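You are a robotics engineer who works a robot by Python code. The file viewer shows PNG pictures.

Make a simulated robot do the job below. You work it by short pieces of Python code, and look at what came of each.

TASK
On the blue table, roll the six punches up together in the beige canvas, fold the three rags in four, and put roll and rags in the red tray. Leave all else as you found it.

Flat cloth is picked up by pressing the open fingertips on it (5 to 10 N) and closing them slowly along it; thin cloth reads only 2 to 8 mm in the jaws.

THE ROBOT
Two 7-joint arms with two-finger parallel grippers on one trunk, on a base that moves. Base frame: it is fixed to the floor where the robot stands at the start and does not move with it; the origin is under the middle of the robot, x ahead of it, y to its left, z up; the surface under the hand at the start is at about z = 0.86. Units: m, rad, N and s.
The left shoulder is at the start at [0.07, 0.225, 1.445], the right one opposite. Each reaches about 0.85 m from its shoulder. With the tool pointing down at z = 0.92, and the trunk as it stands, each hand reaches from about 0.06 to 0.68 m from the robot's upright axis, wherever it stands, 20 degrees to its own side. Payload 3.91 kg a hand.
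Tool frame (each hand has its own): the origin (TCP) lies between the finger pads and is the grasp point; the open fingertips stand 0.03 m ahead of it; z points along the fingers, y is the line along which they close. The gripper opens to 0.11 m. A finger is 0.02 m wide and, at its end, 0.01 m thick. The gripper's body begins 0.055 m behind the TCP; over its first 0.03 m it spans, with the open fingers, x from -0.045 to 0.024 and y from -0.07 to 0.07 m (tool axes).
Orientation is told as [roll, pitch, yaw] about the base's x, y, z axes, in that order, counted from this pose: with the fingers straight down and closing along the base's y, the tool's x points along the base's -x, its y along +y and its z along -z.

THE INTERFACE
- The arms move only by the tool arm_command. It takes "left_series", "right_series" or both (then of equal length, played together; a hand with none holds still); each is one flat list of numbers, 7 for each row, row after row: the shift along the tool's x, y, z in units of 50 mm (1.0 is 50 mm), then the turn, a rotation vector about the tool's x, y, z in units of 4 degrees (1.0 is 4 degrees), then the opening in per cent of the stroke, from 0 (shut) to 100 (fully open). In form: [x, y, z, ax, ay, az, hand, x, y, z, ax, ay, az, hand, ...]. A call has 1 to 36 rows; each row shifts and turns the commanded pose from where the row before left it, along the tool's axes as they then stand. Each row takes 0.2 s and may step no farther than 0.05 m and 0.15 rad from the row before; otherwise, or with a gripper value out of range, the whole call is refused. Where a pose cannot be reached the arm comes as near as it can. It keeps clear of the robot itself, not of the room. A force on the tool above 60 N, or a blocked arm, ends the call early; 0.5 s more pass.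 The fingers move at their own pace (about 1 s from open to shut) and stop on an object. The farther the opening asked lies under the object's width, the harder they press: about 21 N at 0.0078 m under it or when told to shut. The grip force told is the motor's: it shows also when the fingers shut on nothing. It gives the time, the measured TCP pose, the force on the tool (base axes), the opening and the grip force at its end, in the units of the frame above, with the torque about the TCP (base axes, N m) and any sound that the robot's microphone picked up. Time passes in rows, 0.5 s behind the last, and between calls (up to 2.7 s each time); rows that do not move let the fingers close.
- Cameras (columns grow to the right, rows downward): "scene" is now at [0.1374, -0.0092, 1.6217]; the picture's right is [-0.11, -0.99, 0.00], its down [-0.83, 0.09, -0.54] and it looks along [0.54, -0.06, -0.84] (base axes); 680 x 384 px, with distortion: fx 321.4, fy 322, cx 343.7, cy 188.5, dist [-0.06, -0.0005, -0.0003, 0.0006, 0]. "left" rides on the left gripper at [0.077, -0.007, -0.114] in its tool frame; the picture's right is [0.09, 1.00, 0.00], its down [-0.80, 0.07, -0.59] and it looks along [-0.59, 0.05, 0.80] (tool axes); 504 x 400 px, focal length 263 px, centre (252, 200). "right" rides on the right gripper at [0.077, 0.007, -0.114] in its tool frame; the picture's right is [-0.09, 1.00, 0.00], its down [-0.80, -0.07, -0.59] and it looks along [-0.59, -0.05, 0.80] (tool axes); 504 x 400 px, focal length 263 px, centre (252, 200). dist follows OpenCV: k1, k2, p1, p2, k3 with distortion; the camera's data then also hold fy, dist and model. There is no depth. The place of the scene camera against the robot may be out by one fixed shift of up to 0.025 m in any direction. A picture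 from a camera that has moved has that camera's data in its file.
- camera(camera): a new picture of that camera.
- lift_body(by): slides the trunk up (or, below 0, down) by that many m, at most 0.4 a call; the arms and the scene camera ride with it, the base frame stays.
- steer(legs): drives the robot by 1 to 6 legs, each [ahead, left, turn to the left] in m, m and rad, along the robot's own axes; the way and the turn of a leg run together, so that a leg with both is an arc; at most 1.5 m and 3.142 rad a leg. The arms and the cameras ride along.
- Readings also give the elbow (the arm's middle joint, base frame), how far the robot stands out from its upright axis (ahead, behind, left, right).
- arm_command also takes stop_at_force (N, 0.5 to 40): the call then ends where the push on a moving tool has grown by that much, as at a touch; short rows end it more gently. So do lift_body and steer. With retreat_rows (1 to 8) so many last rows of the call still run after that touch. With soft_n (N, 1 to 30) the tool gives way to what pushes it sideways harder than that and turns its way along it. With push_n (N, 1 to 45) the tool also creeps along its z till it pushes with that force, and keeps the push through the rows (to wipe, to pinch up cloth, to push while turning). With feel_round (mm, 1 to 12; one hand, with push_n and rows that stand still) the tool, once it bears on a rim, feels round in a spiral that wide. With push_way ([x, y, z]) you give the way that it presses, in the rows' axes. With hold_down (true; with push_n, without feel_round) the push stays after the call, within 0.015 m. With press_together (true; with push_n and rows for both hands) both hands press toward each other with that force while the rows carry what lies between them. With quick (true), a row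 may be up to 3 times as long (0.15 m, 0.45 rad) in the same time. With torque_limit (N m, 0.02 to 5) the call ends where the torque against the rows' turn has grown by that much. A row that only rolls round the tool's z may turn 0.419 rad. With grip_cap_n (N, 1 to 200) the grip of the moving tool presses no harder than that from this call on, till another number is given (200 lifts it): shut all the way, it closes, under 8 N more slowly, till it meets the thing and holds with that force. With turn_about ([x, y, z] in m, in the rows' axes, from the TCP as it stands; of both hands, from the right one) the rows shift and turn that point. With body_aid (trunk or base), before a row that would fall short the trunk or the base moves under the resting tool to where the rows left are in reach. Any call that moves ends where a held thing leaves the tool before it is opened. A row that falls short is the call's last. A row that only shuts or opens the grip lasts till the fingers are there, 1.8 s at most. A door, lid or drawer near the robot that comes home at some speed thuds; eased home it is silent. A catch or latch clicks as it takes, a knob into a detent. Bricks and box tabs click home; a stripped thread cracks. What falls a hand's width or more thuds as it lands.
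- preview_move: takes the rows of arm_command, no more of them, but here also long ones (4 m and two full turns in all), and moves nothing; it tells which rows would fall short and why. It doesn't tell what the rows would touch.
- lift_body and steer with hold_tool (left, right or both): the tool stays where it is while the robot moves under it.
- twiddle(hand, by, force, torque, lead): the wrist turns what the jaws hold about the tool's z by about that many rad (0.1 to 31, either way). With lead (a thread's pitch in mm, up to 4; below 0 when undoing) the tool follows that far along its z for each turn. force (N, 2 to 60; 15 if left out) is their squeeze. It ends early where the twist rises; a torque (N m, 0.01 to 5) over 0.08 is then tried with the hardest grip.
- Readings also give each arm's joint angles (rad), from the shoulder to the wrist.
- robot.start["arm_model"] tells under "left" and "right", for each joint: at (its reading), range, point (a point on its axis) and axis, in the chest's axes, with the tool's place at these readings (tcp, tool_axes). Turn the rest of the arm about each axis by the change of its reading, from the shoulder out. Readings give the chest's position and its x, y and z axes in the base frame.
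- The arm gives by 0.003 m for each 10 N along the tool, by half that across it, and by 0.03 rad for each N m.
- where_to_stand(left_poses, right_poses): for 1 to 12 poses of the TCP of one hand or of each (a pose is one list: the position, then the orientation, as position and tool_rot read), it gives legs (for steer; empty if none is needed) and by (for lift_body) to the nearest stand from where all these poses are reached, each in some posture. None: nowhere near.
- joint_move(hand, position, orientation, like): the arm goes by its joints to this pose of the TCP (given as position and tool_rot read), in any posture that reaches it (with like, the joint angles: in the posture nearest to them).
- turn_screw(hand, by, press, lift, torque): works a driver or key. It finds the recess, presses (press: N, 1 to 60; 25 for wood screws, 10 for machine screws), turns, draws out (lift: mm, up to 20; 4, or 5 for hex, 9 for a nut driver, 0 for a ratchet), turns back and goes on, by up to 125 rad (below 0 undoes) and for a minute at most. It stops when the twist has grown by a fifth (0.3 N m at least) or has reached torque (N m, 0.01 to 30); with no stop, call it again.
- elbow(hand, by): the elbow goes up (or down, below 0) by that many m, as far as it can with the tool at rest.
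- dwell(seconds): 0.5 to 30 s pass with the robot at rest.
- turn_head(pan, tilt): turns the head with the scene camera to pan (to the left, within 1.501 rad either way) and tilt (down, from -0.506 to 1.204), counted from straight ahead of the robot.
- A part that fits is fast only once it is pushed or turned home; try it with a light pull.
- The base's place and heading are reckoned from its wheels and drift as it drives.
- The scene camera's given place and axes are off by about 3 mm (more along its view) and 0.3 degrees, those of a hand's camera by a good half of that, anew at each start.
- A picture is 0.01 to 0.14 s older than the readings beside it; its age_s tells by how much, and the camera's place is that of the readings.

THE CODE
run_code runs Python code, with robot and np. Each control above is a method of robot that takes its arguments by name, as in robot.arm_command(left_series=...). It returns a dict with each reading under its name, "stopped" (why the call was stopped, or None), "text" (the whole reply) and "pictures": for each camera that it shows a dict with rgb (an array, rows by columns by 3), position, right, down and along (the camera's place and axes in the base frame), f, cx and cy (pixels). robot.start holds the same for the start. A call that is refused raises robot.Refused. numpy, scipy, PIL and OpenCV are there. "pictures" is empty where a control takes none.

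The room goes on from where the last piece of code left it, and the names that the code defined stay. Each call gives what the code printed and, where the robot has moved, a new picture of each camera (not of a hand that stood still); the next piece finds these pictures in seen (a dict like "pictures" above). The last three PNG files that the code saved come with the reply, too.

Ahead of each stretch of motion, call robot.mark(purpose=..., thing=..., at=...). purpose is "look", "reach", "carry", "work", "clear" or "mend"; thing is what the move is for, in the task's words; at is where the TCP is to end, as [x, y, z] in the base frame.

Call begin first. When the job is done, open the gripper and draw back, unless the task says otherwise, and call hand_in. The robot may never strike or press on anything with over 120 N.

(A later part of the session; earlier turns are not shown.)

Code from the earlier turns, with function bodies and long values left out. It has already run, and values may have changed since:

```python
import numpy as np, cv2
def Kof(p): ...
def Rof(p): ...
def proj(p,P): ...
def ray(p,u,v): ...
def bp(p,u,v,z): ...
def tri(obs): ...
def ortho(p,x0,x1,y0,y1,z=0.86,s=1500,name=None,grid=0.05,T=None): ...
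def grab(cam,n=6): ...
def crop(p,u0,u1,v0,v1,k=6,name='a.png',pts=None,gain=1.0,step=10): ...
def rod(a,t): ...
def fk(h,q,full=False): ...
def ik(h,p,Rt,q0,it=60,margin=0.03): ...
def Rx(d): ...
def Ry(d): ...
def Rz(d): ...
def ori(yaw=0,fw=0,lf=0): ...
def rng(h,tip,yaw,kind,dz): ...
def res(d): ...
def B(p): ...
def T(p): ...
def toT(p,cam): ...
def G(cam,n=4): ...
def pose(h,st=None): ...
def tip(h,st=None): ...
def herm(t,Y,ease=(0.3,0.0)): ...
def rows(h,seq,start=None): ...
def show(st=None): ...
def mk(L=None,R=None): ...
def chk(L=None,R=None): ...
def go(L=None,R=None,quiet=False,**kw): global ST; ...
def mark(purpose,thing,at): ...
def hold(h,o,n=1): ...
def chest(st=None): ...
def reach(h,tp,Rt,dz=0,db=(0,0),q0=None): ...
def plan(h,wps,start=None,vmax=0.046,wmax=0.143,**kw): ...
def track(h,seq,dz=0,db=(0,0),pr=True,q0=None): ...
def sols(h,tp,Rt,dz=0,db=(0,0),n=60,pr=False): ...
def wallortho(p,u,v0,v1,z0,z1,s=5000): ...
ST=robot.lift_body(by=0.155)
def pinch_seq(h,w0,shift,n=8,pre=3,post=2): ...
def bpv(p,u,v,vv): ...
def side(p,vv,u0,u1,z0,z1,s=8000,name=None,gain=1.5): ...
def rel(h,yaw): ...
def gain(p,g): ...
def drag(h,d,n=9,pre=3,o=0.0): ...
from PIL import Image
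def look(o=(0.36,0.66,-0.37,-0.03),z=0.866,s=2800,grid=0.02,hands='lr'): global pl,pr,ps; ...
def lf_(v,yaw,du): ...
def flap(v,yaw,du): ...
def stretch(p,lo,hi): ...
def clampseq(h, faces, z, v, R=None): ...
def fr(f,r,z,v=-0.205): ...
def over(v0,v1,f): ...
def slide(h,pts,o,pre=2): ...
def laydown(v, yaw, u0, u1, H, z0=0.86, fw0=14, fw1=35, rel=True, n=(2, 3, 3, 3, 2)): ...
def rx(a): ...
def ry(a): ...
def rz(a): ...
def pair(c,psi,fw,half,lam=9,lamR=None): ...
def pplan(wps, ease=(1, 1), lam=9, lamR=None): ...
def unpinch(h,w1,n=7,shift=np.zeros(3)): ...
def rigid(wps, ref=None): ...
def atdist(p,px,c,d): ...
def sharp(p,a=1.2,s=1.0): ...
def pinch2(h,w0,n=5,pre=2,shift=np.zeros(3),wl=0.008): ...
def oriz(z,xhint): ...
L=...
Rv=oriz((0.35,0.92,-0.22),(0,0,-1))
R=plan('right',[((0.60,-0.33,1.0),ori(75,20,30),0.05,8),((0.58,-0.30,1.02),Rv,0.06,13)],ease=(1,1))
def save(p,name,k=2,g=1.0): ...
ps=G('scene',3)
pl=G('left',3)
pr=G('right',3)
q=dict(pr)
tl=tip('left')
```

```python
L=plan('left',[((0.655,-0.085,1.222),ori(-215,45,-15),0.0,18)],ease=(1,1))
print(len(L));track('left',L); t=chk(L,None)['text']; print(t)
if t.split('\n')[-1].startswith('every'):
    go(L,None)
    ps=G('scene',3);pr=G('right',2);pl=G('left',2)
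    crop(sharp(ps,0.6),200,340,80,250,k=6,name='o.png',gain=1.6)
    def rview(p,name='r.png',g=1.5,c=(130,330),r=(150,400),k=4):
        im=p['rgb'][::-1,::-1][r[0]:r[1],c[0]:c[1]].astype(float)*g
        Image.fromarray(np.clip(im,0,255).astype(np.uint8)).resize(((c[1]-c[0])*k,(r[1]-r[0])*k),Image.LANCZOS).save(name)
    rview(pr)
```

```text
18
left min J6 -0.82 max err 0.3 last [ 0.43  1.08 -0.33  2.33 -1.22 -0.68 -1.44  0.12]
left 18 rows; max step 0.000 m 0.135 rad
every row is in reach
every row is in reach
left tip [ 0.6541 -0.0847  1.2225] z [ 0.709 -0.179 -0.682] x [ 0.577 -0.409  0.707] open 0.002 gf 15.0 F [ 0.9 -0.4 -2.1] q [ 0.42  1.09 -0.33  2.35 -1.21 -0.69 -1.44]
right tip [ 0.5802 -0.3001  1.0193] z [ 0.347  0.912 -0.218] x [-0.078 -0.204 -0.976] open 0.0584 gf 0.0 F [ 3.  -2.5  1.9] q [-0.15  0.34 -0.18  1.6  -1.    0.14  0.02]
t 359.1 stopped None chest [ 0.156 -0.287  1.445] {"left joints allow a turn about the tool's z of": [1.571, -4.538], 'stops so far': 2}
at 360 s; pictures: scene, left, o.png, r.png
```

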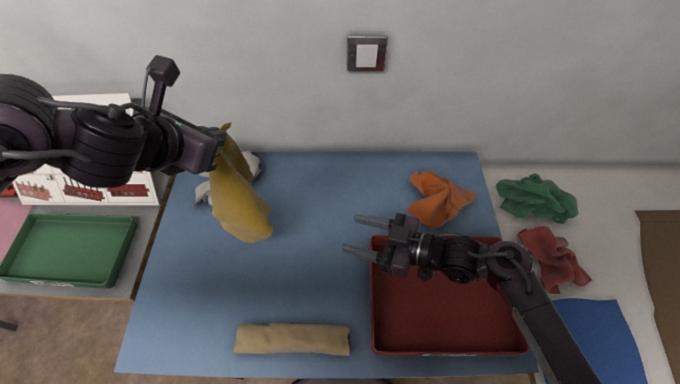

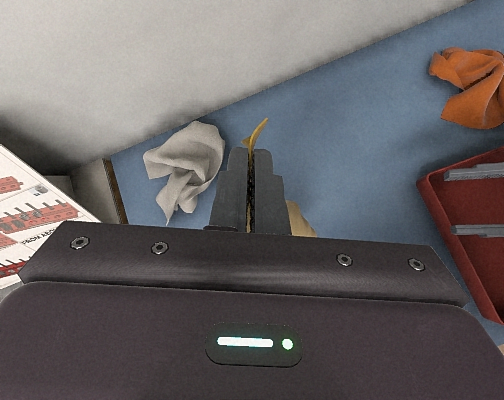

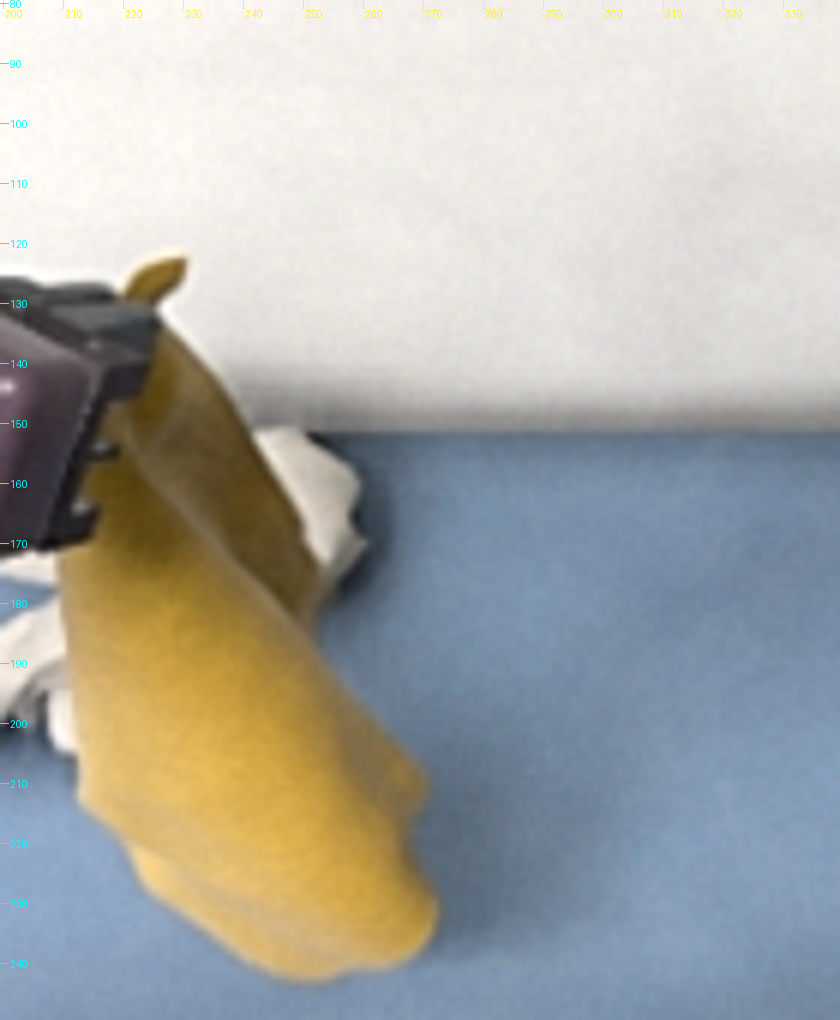

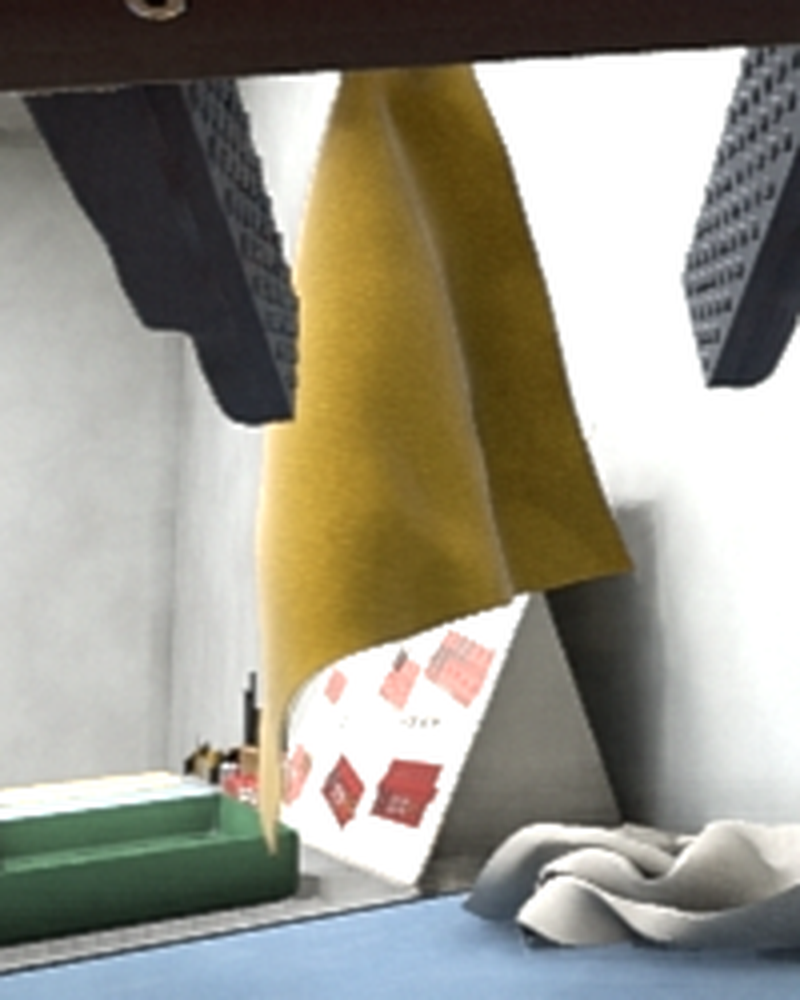

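```python
import inspect
show()
ps=G('scene',3); pl=G('left',3); pr=G('right',3)
save(ps['rgb'],'s.png') if False else None
from PIL import Image
Image.fromarray(np.clip(ps['rgb'],0,255).astype(np.uint8)).resize((1360,768),Image.LANCZOS).save('s.png')
Image.fromarray(np.clip(pl['rgb'],0,255).astype(np.uint8)).resize((1008,800),Image.LANCZOS).save('l.png')
Image.fromarray(np.clip(pr['rgb'],0,255).astype(np.uint8)[::-1,::-1]).resize((1008,800),Image.LANCZOS).save('r.png')
```

```text
left tip [ 0.6541 -0.0847  1.2225] z [ 0.709 -0.179 -0.682] x [ 0.577 -0.409  0.707] open 0.002 gf 15.0 F [ 0.9 -0.4 -2.1] q [ 0.42  1.09 -0.33  2.35 -1.21 -0.69 -1.44]
right tip [ 0.5802 -0.3001  1.0193] z [ 0.347  0.912 -0.218] x [-0.078 -0.204 -0.976] open 0.0584 gf 0.0 F [ 3.  -2.5  1.9] q [-0.15  0.34 -0.18  1.6  -1.    0.14  0.02]
t 359.1 stopped None chest [ 0.156 -0.287  1.445] {"left joints allow a turn about the tool's z of": [1.571, -4.538], 'stops so far': 2}
at 360 s; pictures: s.png, l.png, r.png
```

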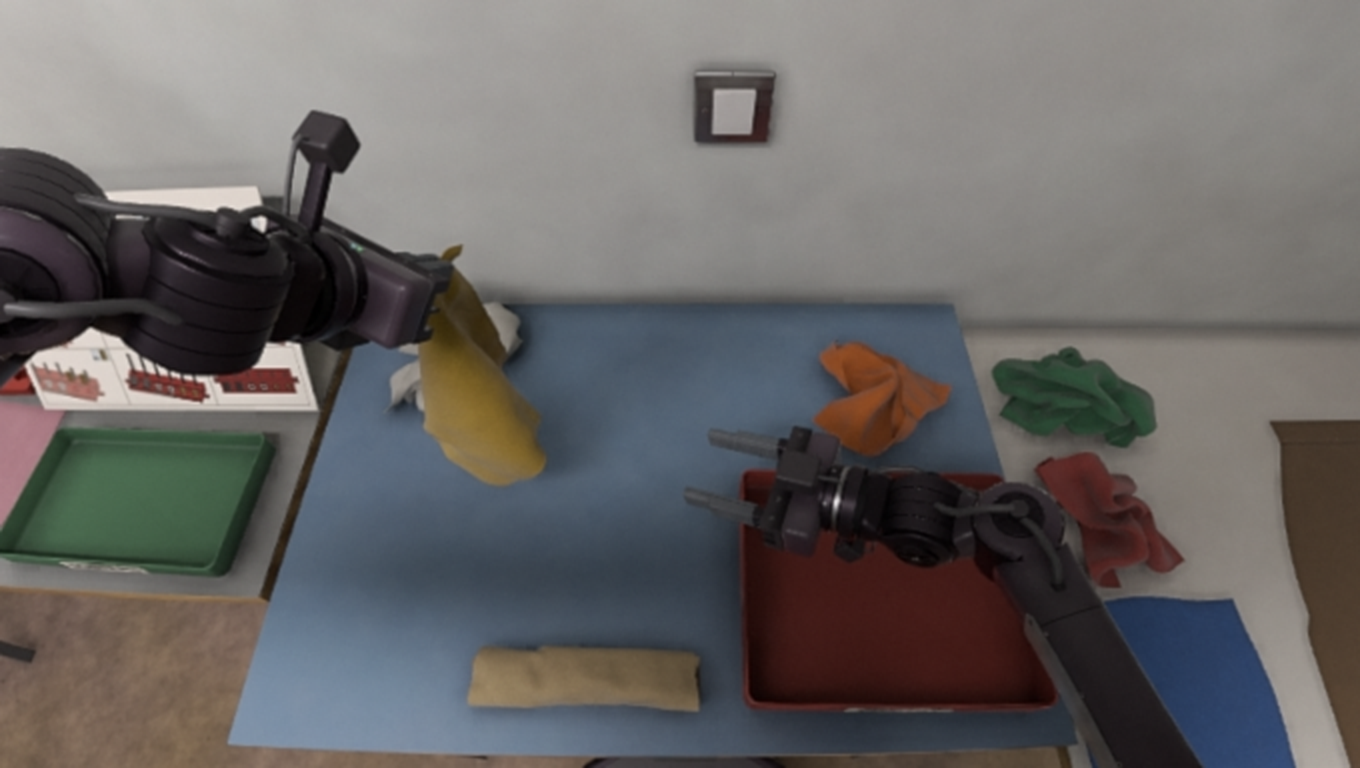

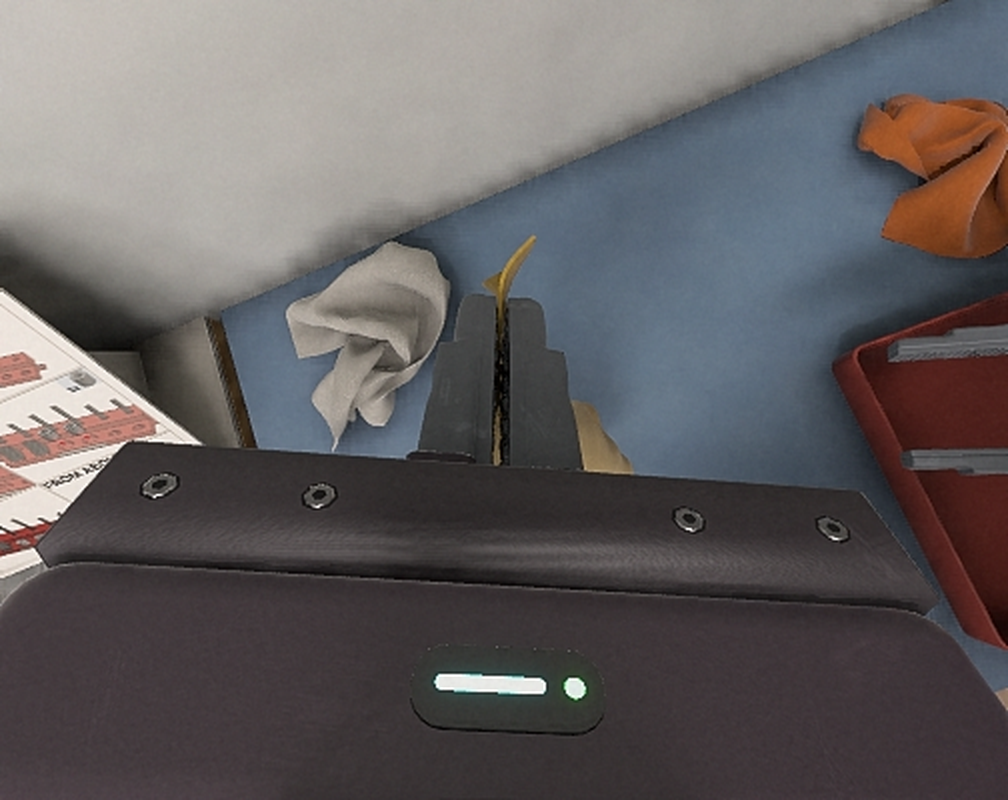

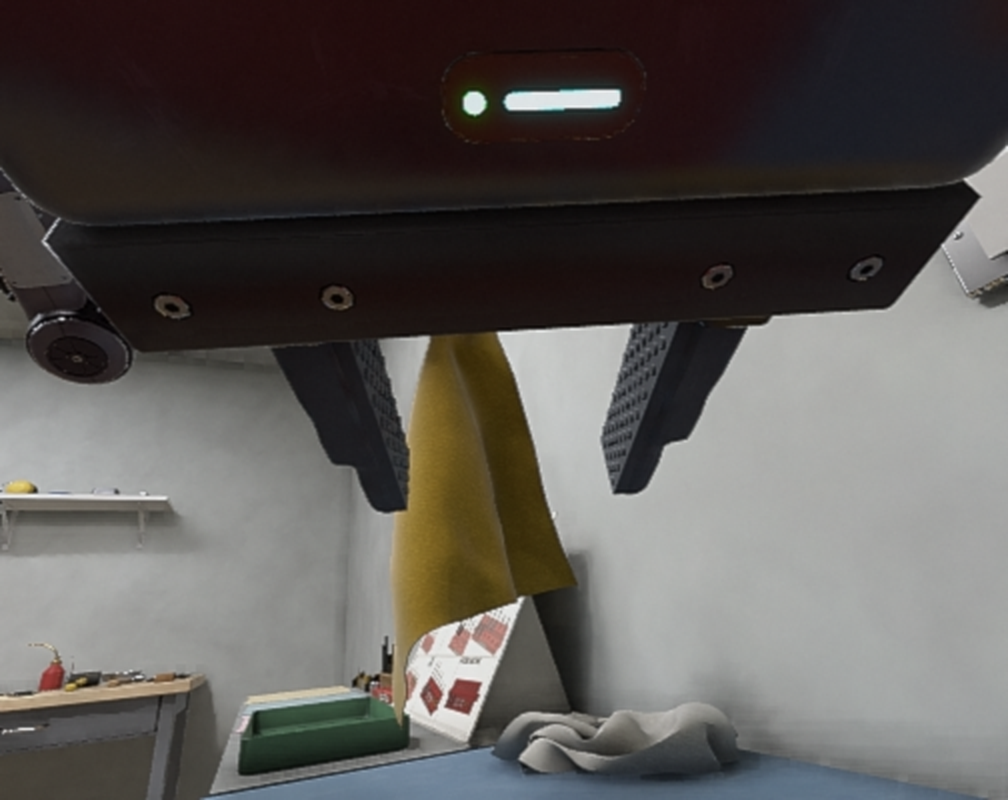

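```python
ps=G('scene',8); pr=G('right',8)
crop(ps,195,295,110,260,k=7,name='s.png',gain=1.7)
rview(pr,g=2.0)
print(proj(ps,tip('left')), ps['position'], pr['position'])
```

```text
[219.31059827 137.90071626] [ 0.29159061 -0.29287359  1.6161    ] [ 0.51820991 -0.44477736  0.9758    ]
at 360 s; pictures: s.png, r.png
```

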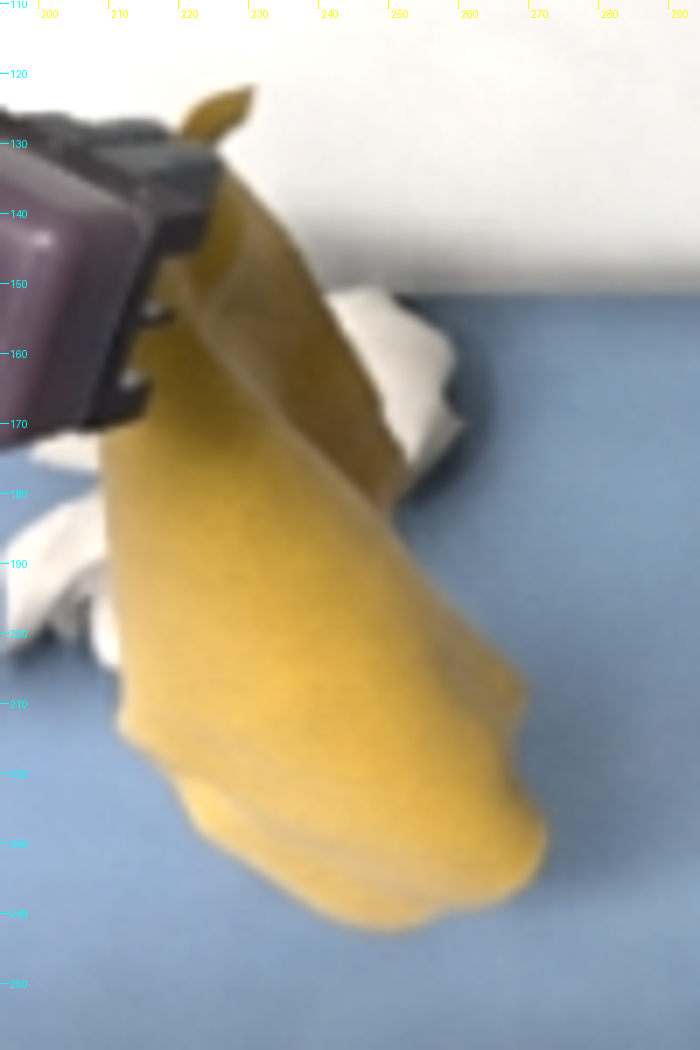

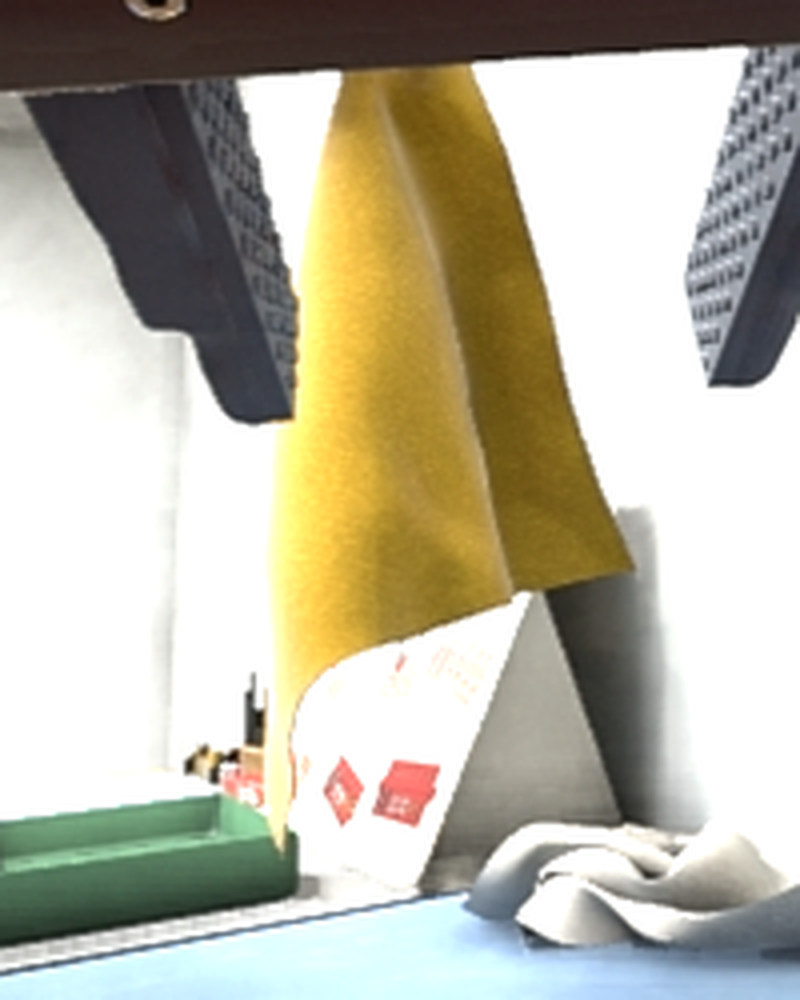

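```python
def r2raw(x,y): return (503-(130+x/4-0.5+0.125),399-(150+y/4-0.5+0.125))
for nm,a,b in [('near',(269.5,208.5),r2raw(513,598)),('near2',(268,212),r2raw(513,598)),('far',(252.5,177),r2raw(635,570)),('bulge',(272,230),r2raw(400,642)),('bulge2',(265,238),r2raw(330,665))]:
    r=tri([(ps,a[0],a[1]),(pr,b[0],b[1])]); print(nm,r)
    P=r[0] if isinstance(r,tuple) else r
    print(np.linalg.norm(P-tip('left')))
# epipolar line of right pixel in the scene
for nm,b in [('near',r2raw(513,598)),('far',r2raw(635,570)),('bot',r2raw(280,855)),('e1',r2raw(400,642)),('e2',r2raw(330,665)),('e3',r2raw(292,740))]:
    o=pr['position']; 
    d=pr['along']+pr['right']*(b[0]-pr['cx'])/pr['f']+pr['down']*(b[1]-pr['cy'])/pr['f']; d/=np.linalg.norm(d)
    print(nm,[(round(t,2),tuple(np.round(proj(ps,o+d*t)).astype(int).tolist()),round(float(np.linalg.norm(o+d*t-tip('left'))),3)) for t in np.arange(0.28,0.50,0.03)])
```

```text
near (array([ 0.65531639, -0.12578099,  0.99235106]), [array([ 0.4, -0.9]), array([ 1.7, -1. ])])
0.23382039793921358
near2 (array([ 0.65161724, -0.1243894 ,  0.99079415]), [array([ 1.2, -2.7]), array([ 4.8, -2.6])])
0.2351250112176063
far (array([ 0.73130418, -0.07609929,  1.00314253]), [array([-0.1,  0.2]), array([-0.3,  0.2])])
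0.2327181452763419
bulge (array([ 0.61140213, -0.13584456,  0.98098904]), [array([ 0.9, -2.6]), array([ 4.9, -2.6])])
0.25057109644987946
bulge2 (array([ 0.59444849, -0.12150397,  0.97675499]), [array([ 0.8, -2.8]), array([ 5.2, -2.6])])
0.25558689729237716
near [(np.float64(0.28), (297, 218), 0.256), (np.float64(0.31), (285, 213), 0.244), (np.float64(0.34), (273, 208), 0.235), (np.float64(0.37), (262, 203), 0.229), (np.float64(0.4), (251, 198), 0.228), (np.float64(0.43), (239, 193), 0.23), (np.float64(0.46), (229, 188), 0.237), (np.float64(0.49), (218, 184), 0.246)]
far [(np.float64(0.28), (304, 207), 0.258), (np.float64(0.31), (293, 200), 0.246), (np.float64(0.34), (282, 194), 0.237), (np.float64(0.37), (272, 188), 0.232), (np.float64(0.4), (261, 183), 0.231), (np.float64(0.43), (251, 177), 0.233), (np.float64(0.46), (241, 171), 0.24), (np.float64(0.49), (232, 166), 0.249)]
bot [(np.float64(0.28), (291, 250), 0.306), (np.float64(0.31), (278, 248), 0.301), (np.float64(0.34), (266, 246), 0.299), (np.float64(0.37), (254, 244), 0.299), (np.float64(0.4), (243, 243), 0.303), (np.float64(0.43), (232, 241), 0.31), (np.float64(0.46), (221, 239), 0.319), (np.float64(0.49), (210, 237), 0.331)]
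e1 [(np.float64(0.28), (292, 230), 0.263), (np.float64(0.31), (279, 227), 0.252), (np.float64(0.34), (267, 223), 0.244), (np.float64(0.37), (254, 219), 0.24), (np.float64(0.4), (243, 215), 0.239), (np.float64(0.43), (231, 211), 0.242), (np.float64(0.46), (219, 207), 0.249), (np.float64(0.49), (208, 204), 0.259)]
e2 [(np.float64(0.28), (289, 238), 0.268), (np.float64(0.31), (276, 235), 0.258), (np.float64(0.34), (263, 232), 0.251), (np.float64(0.37), (251, 228), 0.247), (np.float64(0.4), (238, 225), 0.247), (np.float64(0.43), (226, 222), 0.251), (np.float64(0.46), (214, 219), 0.258), (np.float64(0.49), (202, 216), 0.268)]
e3 [(np.float64(0.28), (289, 245), 0.284), (np.float64(0.31), (276, 242), 0.276), (np.float64(0.34), (263, 240), 0.271), (np.float64(0.37), (251, 237), 0.269), (np.float64(0.4), (239, 235), 0.271), (np.float64(0.43), (227, 232), 0.276), (np.float64(0.46), (215, 230), 0.284), (np.float64(0.49), (203, 227), 0.295)]
at 360 s; pictures: none, as the robot has not moved
```

```python
pL,RL=pose('left'); tL=tip('left')
for ang in (-80,-100,-115):
    for tgt in [(0.654,-0.085,1.2225),(0.60,-0.085,1.2225),(0.60,-0.12,1.24)]:
        s=plan('left',[(tgt,rz(ang)@RL,0.0,12)])
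        print(ang,tgt,len(s),end=' '); _=track('left',s)
print(ST['left_elbow'] if 'left_elbow' in ST else [k for k in ST.keys()])
```

```text
-80 (0.654, -0.085, 1.2225) 12 left min J6 -0.55 max err 1.1 last [ 1.23  1.04 -1.08  1.5  -1.44  0.58 -2.97  1.08]
-80 (0.6, -0.085, 1.2225) 12 left min J6 -0.55 max err 0.2 last [ 0.95  1.16 -0.79  1.75 -1.44  0.54 -2.89  0.18]
-80 (0.6, -0.12, 1.24) 12 left min J6 -0.56 max err 0.1 last [ 0.97  1.1  -0.75  1.81 -1.44  0.5  -2.77  0.1 ]
-100 (0.654, -0.085, 1.2225) 14 left min J6 -0.55 max err 66.1 last [ 1.53  0.97 -1.43  1.52 -1.44  0.68 -2.97 66.06]
-100 (0.6, -0.085, 1.2225) 14 left min J6 -0.54 max err 48.3 last [ 1.46  1.08 -1.37  1.7  -1.44  0.69 -2.97 48.25]
-100 (0.6, -0.12, 1.24) 14 left min J6 -0.55 max err 28.8 last [ 1.48  1.02 -1.36  1.68 -1.44  0.71 -2.97 28.84]
-115 (0.654, -0.085, 1.2225) 16 left min J6 -0.55 max err 114.9 last [  1.66   0.9   -1.57   1.57  -1.44   0.71  -2.97 114.92]
-115 (0.6, -0.085, 1.2225) 16 left min J6 -0.54 max err 95.1 last [ 1.64  1.   -1.55  1.73 -1.44  0.73 -2.97 95.11]
-115 (0.6, -0.12, 1.24) 16 left min J6 -0.55 max err 76.7 last [ 1.64  0.93 -1.53  1.71 -1.44  0.76 -2.97 76.74]
[0.211, 0.29, 1.321]
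at 360 s; pictures: none, as the robot has not moved
```

```python
tgtL=np.array((0.59,-0.085,1.235))
sL=plan('left',[(tgtL,rz(-75)@RL,0.0,14)])
Rr_=oriz((-0.15,0.97,-0.2),(0,0,-1))
cn=tgtL+np.array((-0.039,-0.012,-0.230))
pre=cn+np.array((0,0,0.015))-0.085*Rr_[:,2]
sR=plan('right',[(pre,Rr_,0.05,14)])
_=track('left',sL); _=track('right',sR); print(pre,len(sL),len(sR))
print(chk(sL,sR)['text'][-200:])
```

```text
left min J6 -0.58 max err 0.2 last [ 0.74  1.19 -0.52  1.86 -1.44  0.49 -2.77  0.05]
right min J6 0.14 max err 0.3 last [ 0.38  0.2  -0.54  1.15 -1.3   0.19 -0.07  0.29]
[ 0.56372838 -0.17931019  1.03697117] 14 14
left 14 rows; max step 0.005 m 0.104 rad
right 14 rows; max step 0.011 m 0.041 rad
every row is in reach
every row is in reach
at 360 s; pictures: scene
```

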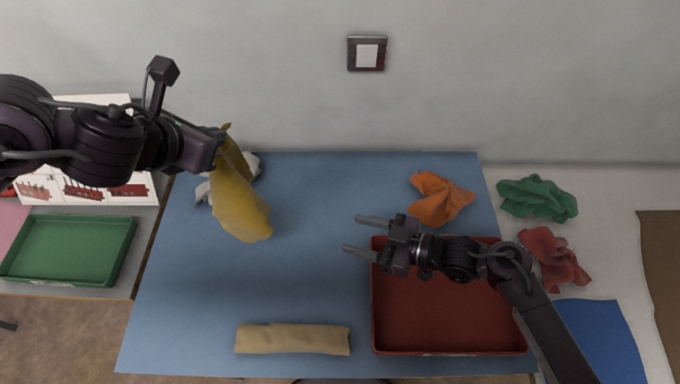

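```python
mark('reach','second corner of the yellow rag',pre)
go(sL,sR)
ps=G('scene',6); pr=G('right',6)
c=proj(ps,cn).astype(int); print(c)
crop(ps,c[0]-60,c[0]+70,c[1]-90,c[1]+50,k=7,name='s.png',gain=1.6,pts=[cn])
rview(pr,g=1.8)
```

```text
left tip [ 0.5901 -0.0844  1.2351] z [ 0.008 -0.735 -0.678] x [-0.247 -0.658  0.711] open 0.002 gf 14.6 F [-2.  -3.2 -3.1] q [ 0.77  1.23 -0.58  1.88 -1.39  0.53 -2.75]
right tip [ 0.5627 -0.1788  1.0371] z [-0.152  0.968 -0.199] x [ 0.034 -0.196 -0.98 ] open 0.0494 gf 0.1 F [ 2.6 -0.8  3.1] q [ 0.39  0.25 -0.62  1.2  -1.23  0.25 -0.02]
t 363.4 stopped None chest [ 0.157 -0.286  1.444] {"left joints allow a turn about the tool's z of": [0.175, -5.76], "right joints allow a turn about the tool's z of": [3.142, -4.363], 'stops so far': 2}
[248 248]
at 365 s; pictures: scene, right, left, s.png, r.png
```

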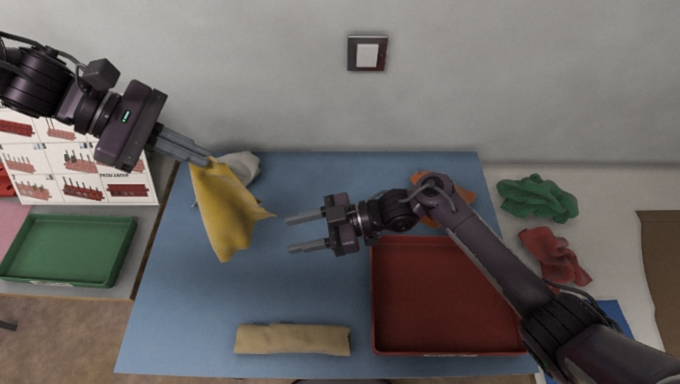

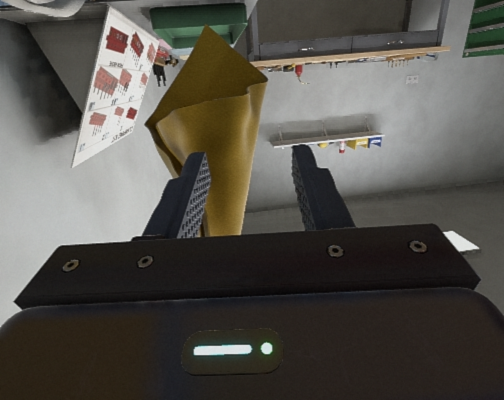

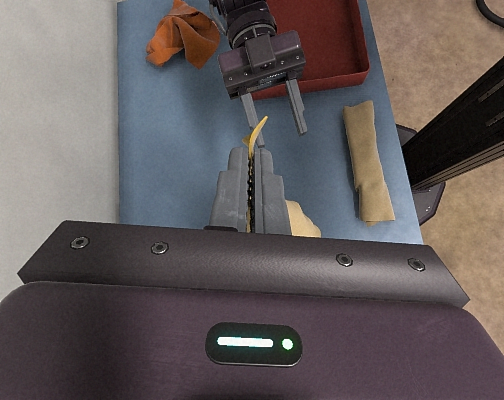

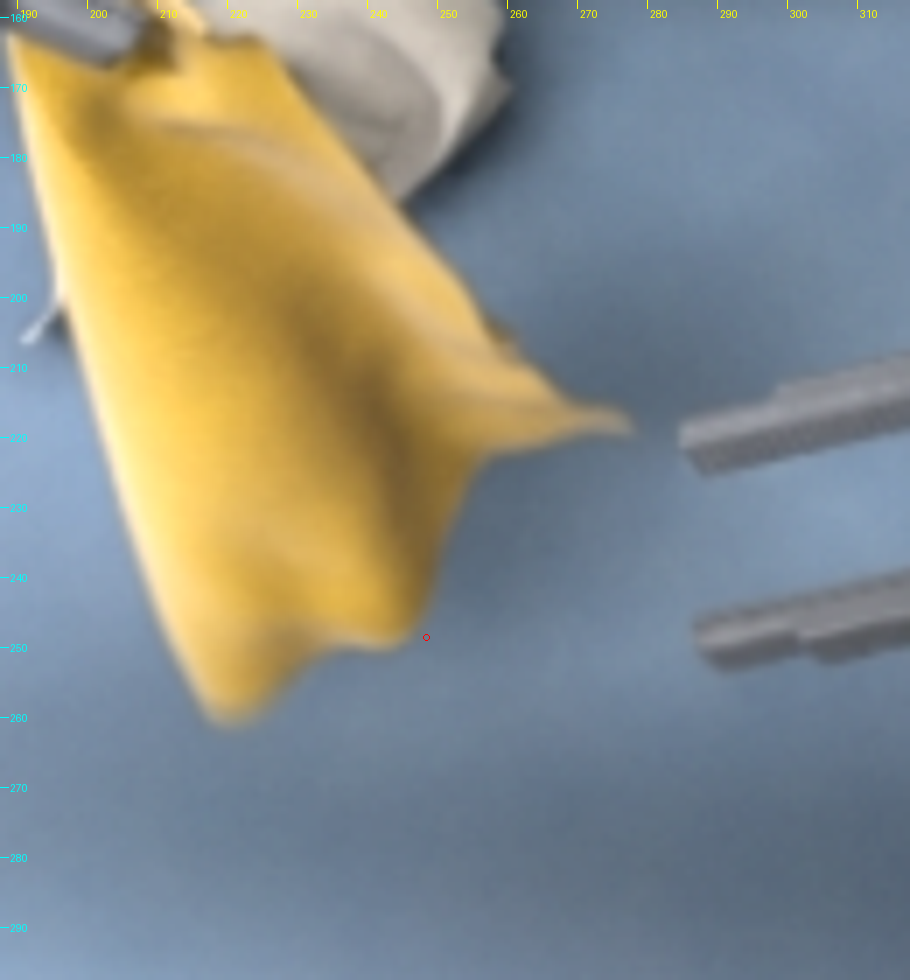

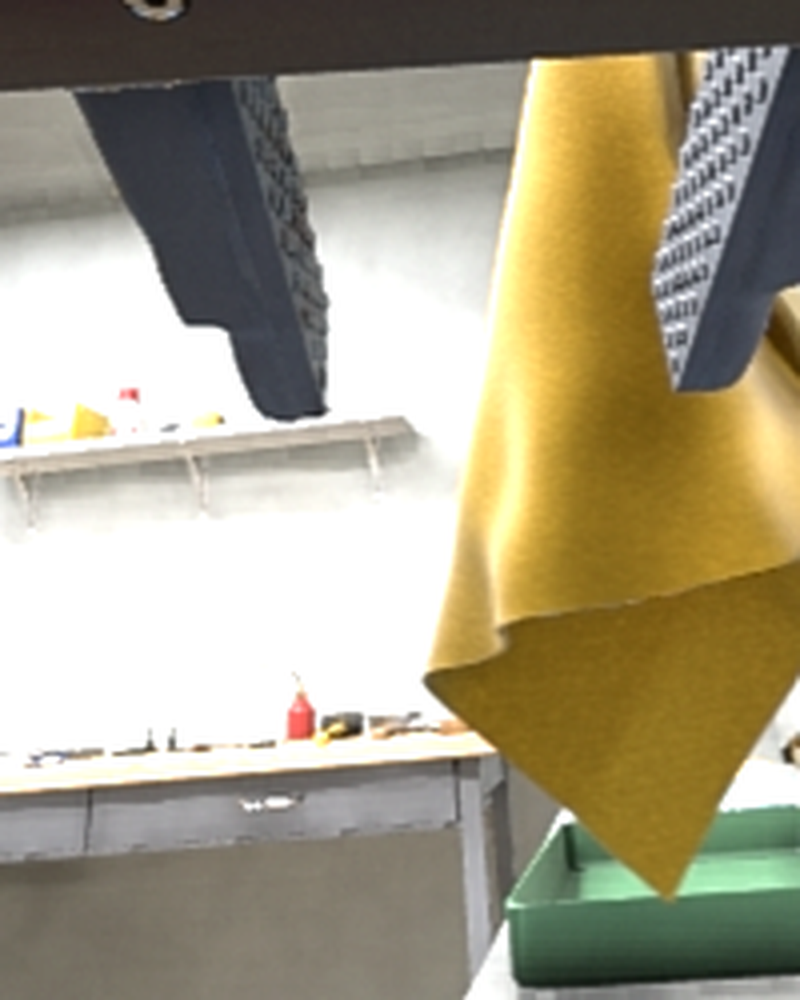

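```python
rview(pr,g=2.0,c=(220,400),r=(150,385),k=5)
o=ps['position']
for d in (0.22,0.235,0.25):
    P=atdist(ps,(278,219),tip('left'),d); q=proj(pr,P); print(d,P,q.round(1),'shown',((503-q[0]-220)*5).round(),((399-q[1]-150)*5).round())
```

```text
0.22 [ 0.607 -0.155  1.028] [182. 146.] shown 505.0 515.0
0.235 [ 0.616 -0.151  1.011] [163.5 120.4] shown 598.0 643.0
0.25 [ 0.624 -0.148  0.996] [146.1  96.7] shown 684.0 762.0
at 365 s; pictures: r.png
```

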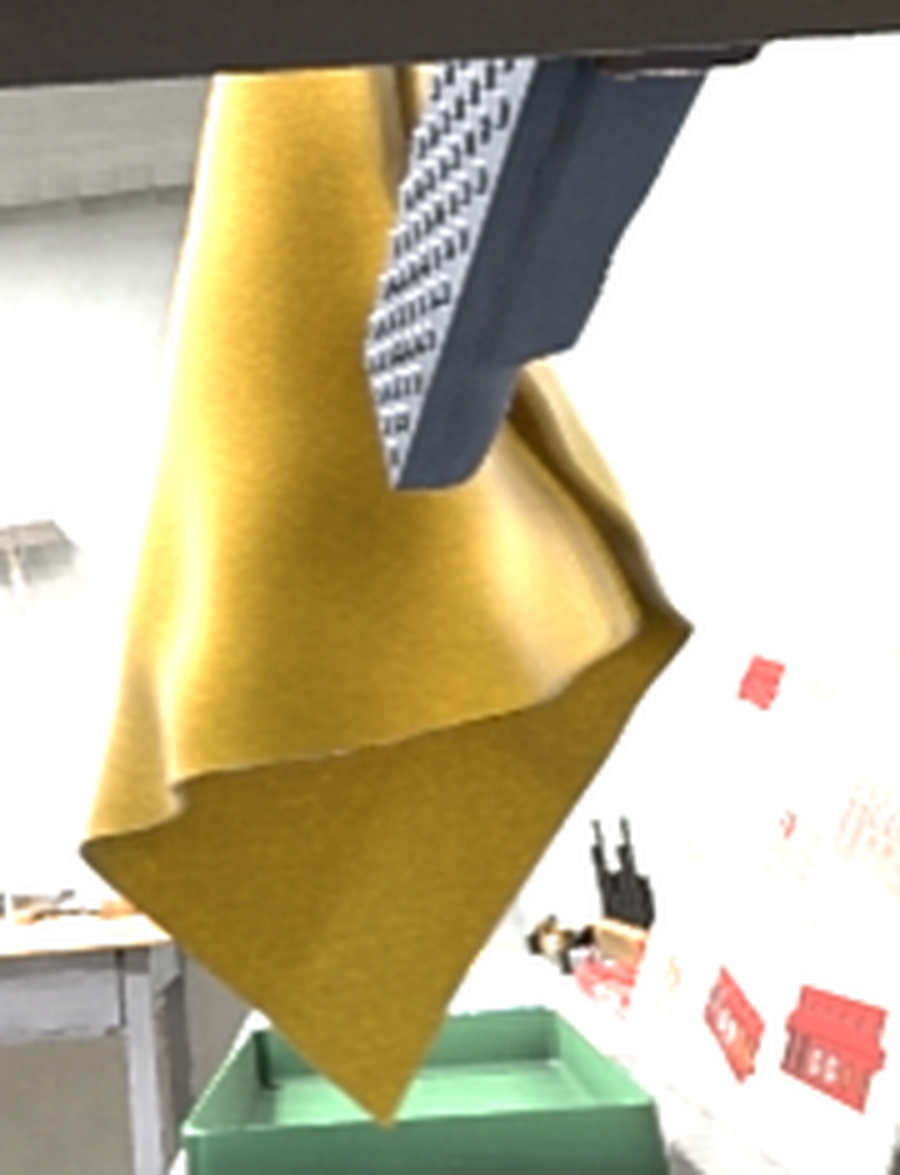

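```python
ps=G('scene',8); pr=G('right',8)
def r2(x,y,c0=220,r0=150,k=5): return (503-(c0+x/k-0.5),399-(r0+y/k-0.5))
for a in [(278,219),(261,206),(257,223),(246,248)]:
    for b in [(640,625),(692,630),(560,692),(175,783)]:
        P,res=tri([(ps,*a),(pr,*r2(*b))]); e=max(np.abs(res[0]).max(),np.abs(res[1]).max())
        if e<12: print(a,b,P.round(3),np.round(res,1).tolist(),round(float(np.linalg.norm(P-tip('left'))),3))
crop(ps,225,305,180,260,k=12,name='s.png',gain=1.5)
rview(pr,g=2.2,c=(300,375),r=(210,305),k=10)
print(proj(ps,tip('right')+0.025*pose('right')[1][:,1]),proj(ps,tip('right')-0.025*pose('right')[1][:,1]))
```

```text
(278, 219) (640, 625) [ 0.619 -0.152  1.012] [[0.3, -1.2], [3.5, -2.3]] 0.235
(278, 219) (692, 630) [ 0.623 -0.152  1.009] [[0.7, -2.3], [6.8, -4.4]] 0.238
(278, 219) (560, 692) [ 0.614 -0.15   1.008] [[-0.4, 1.9], [-5.2, 3.5]] 0.238
(261, 206) (640, 625) [ 0.636 -0.112  1.021] [[-0.8, 2.8], [-6.4, 4.5]] 0.221
(261, 206) (692, 630) [ 0.641 -0.112  1.018] [[-0.4, 1.4], [-3.3, 2.3]] 0.225
(257, 223) (560, 692) [ 0.613 -0.107  1.008] [[0.4, -1.9], [4.4, -2.8]] 0.23
(246, 248) (175, 783) [ 0.552 -0.091  1.003] [[0.0, 0.4], [-0.7, 0.4]] 0.236
[287.25232226 248.67686831] [285.77842437 225.66096419]
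at 365 s; pictures: s.png, r.png
```

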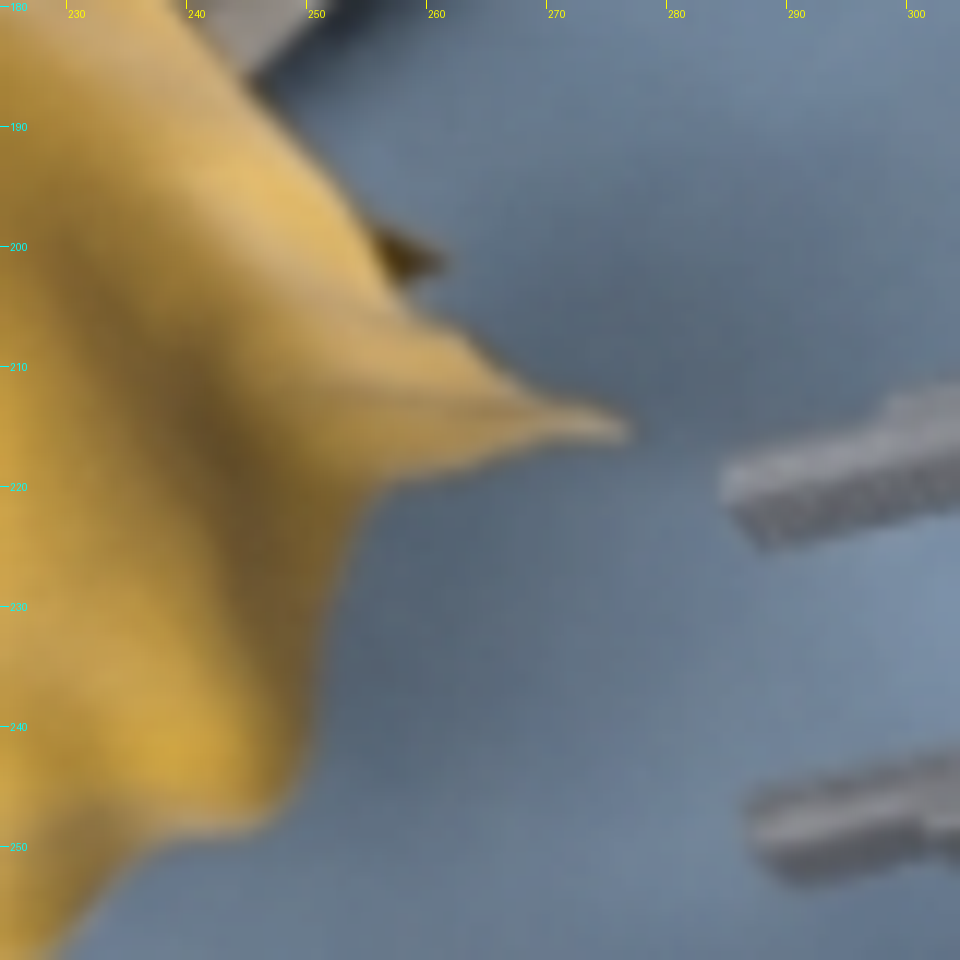

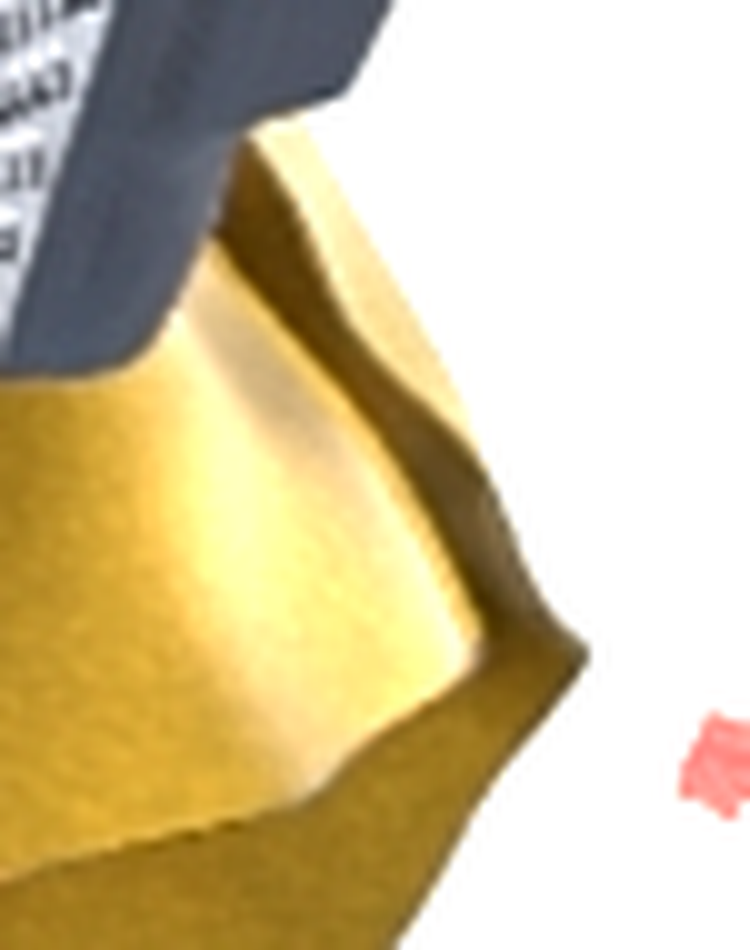

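```python
for a in [(277.5,215.3),(262,201.5),(256,220)]:
    for b in [(485,650),(590,655),(300,803)]:
        P,res=tri([(ps,*a),(pr,*r2(*b,300,210,10))]); e=max(np.abs(res[0]).max(),np.abs(res[1]).max())
        if e<12: print(a,b,P.round(3),np.round(res,1).tolist(),round(float(np.linalg.norm(P-tip('left'))),3))
```

```text
(277.5, 215.3) (485, 650) [ 0.623 -0.15   1.014] [[-0.1, 0.4], [-1.1, 0.7]] 0.233
(277.5, 215.3) (590, 655) [ 0.627 -0.15   1.011] [[0.2, -0.8], [2.3, -1.5]] 0.236
(277.5, 215.3) (300, 803) [ 0.617 -0.148  1.009] [[-0.8, 4.0], [-10.9, 7.6]] 0.236
(262, 201.5) (485, 650) [ 0.64  -0.113  1.023] [[-1.4, 4.9], [-11.3, 8.1]] 0.22
(262, 201.5) (590, 655) [ 0.645 -0.112  1.02 ] [[-1.1, 3.5], [-8.2, 5.8]] 0.224
(256, 220) (485, 650) [ 0.623 -0.107  1.014] [[1.3, -4.4], [10.4, -6.5]] 0.224
(256, 220) (300, 803) [ 0.615 -0.104  1.008] [[0.0, -0.1], [0.1, -0.1]] 0.229
at 365 s; pictures: none, as the robot has not moved
```

```python
Rr_=oriz((-0.15,0.97,-0.15),(0.2,0,-1))
tg=np.array((0.617,-0.126,1.025))
sR=plan('right',[((0.622,-0.174,1.032),Rr_,0.04,4),(tg,Rr_,0.036,4)])
_=track('right',sR)
mark('reach','second corner of the yellow rag',tg)
go(None,sR)
ps=G('scene',6); pr=G('right',6)
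crop(ps,225,305,180,260,k=12,name='s.png',gain=1.5)
rview(pr,g=2.2,c=(190,310),r=(170,320),k=7)
```

```text
right min J6 0.30 max err 0.2 last [ 0.7   0.03 -0.82  0.62 -1.19  0.49 -0.36  0.22]
left tip [ 0.591  -0.0842  1.2348] z [ 0.007 -0.736 -0.677] x [-0.247 -0.657  0.712] open 0.002 gf 14.3 F [-2.  -1.4 -1.8] q [ 0.77  1.23 -0.58  1.88 -1.39  0.53 -2.75]
right tip [ 0.6179 -0.1266  1.0243] z [-0.15   0.977 -0.153] x [ 0.217 -0.119 -0.969] open 0.0374 gf 0.0 F [ 3.2 -1.3  3.1] q [ 0.69  0.04 -0.82  0.67 -1.18  0.48 -0.34]
t 367.1 stopped None chest [ 0.158 -0.286  1.444] {"right joints allow a turn about the tool's z of": [3.84, -4.538], 'stops so far': 2}
at 368 s; pictures: scene, right, s.png, r.png
```

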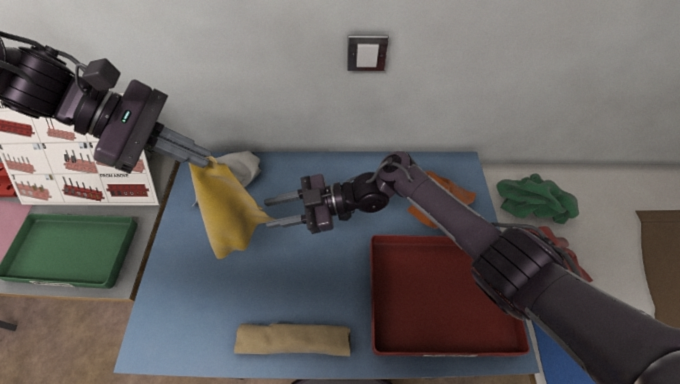

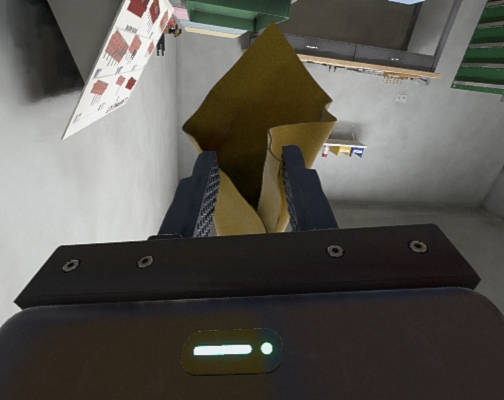

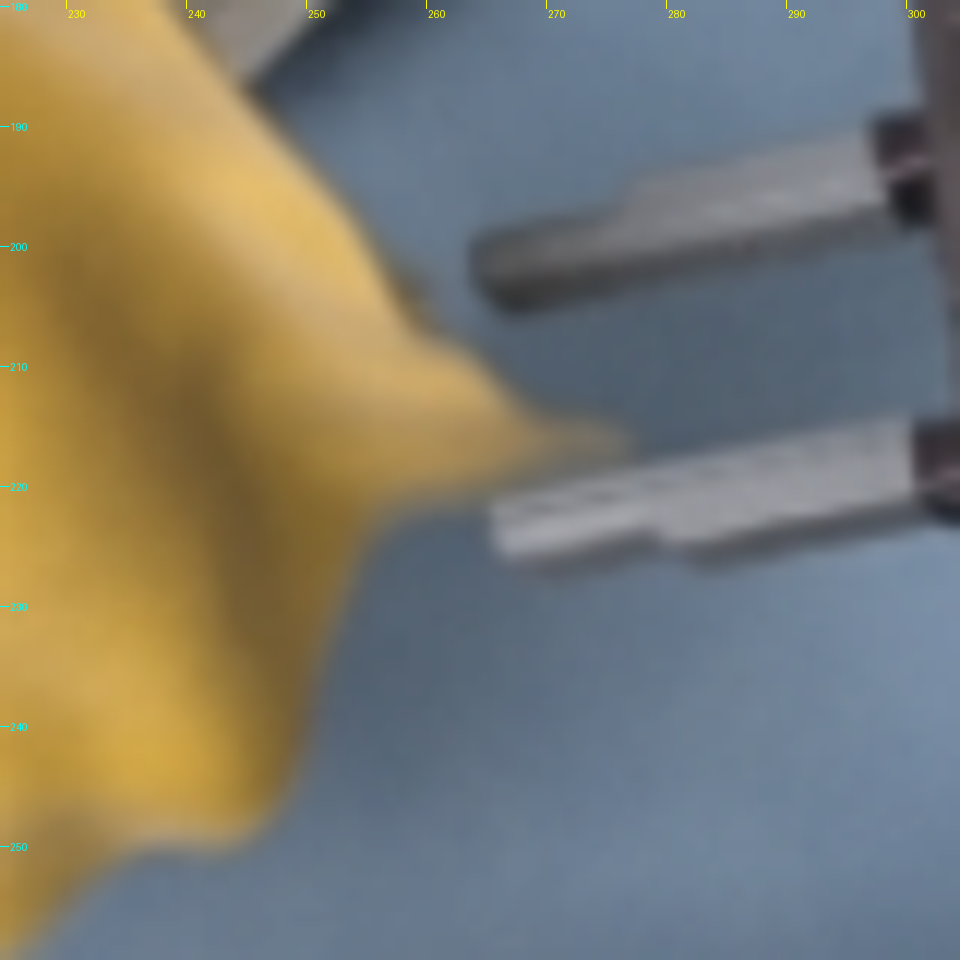

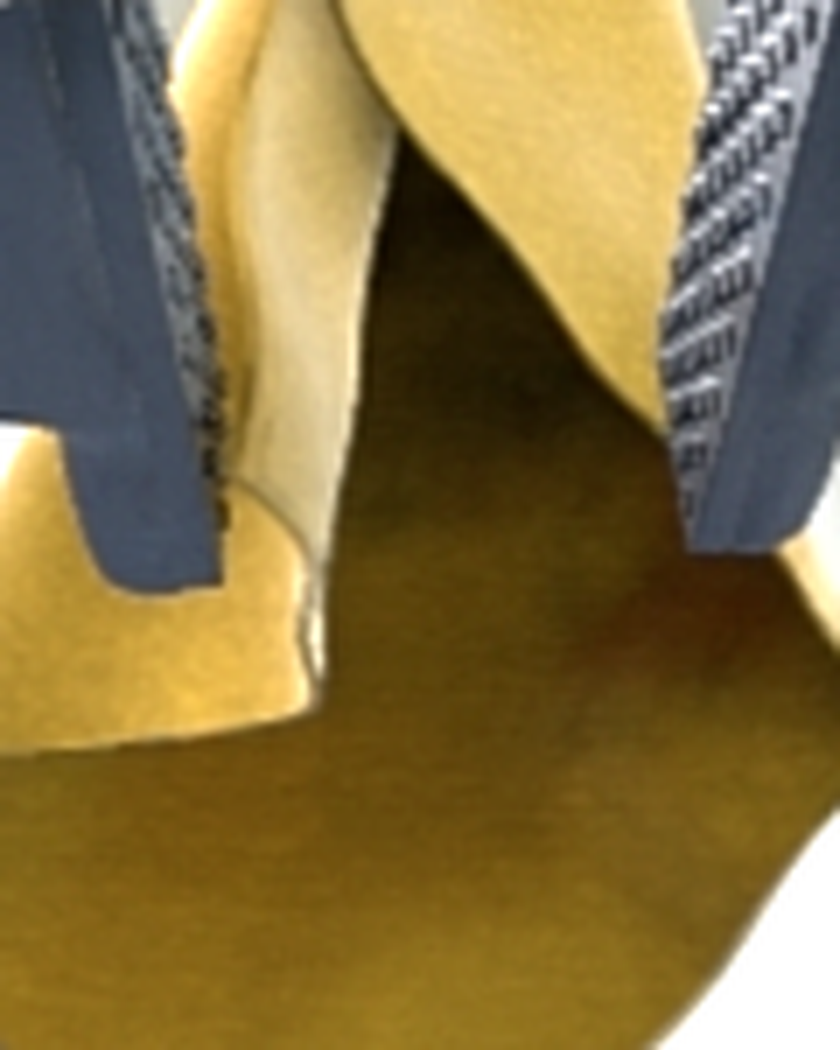

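```python
pR,RR=pose('right'); tR=tip('right')
for a,b in [((277.5,216.3),(235,480)),((256,222),(315,710)),((268,214),(235,480)),((268,221),(305,560))]:
    P,res=tri([(ps,*a),(pr,*r2(*b,190,170,7))]); print(P.round(3),np.round(res,1).tolist(),'tool',((P-tR)@RR*1000).round())
```

```text
[ 0.614 -0.152  1.017] [[0.2, 2.4], [-9.1, 3.9]] tool [  9.  10. -23.]
[ 0.607 -0.105  1.01 ] [[0.1, 1.0], [-2.9, 1.3]] tool [ 9.  9. 25.]
[ 0.611 -0.134  1.025] [[0.4, 4.1], [-13.3, 5.8]] tool [-2.  8. -6.]
[ 0.61  -0.131  1.015] [[-0.0, -0.1], [0.3, -0.1]] tool [ 7. 11. -2.]
at 368 s; pictures: none, as the robot has not moved
```

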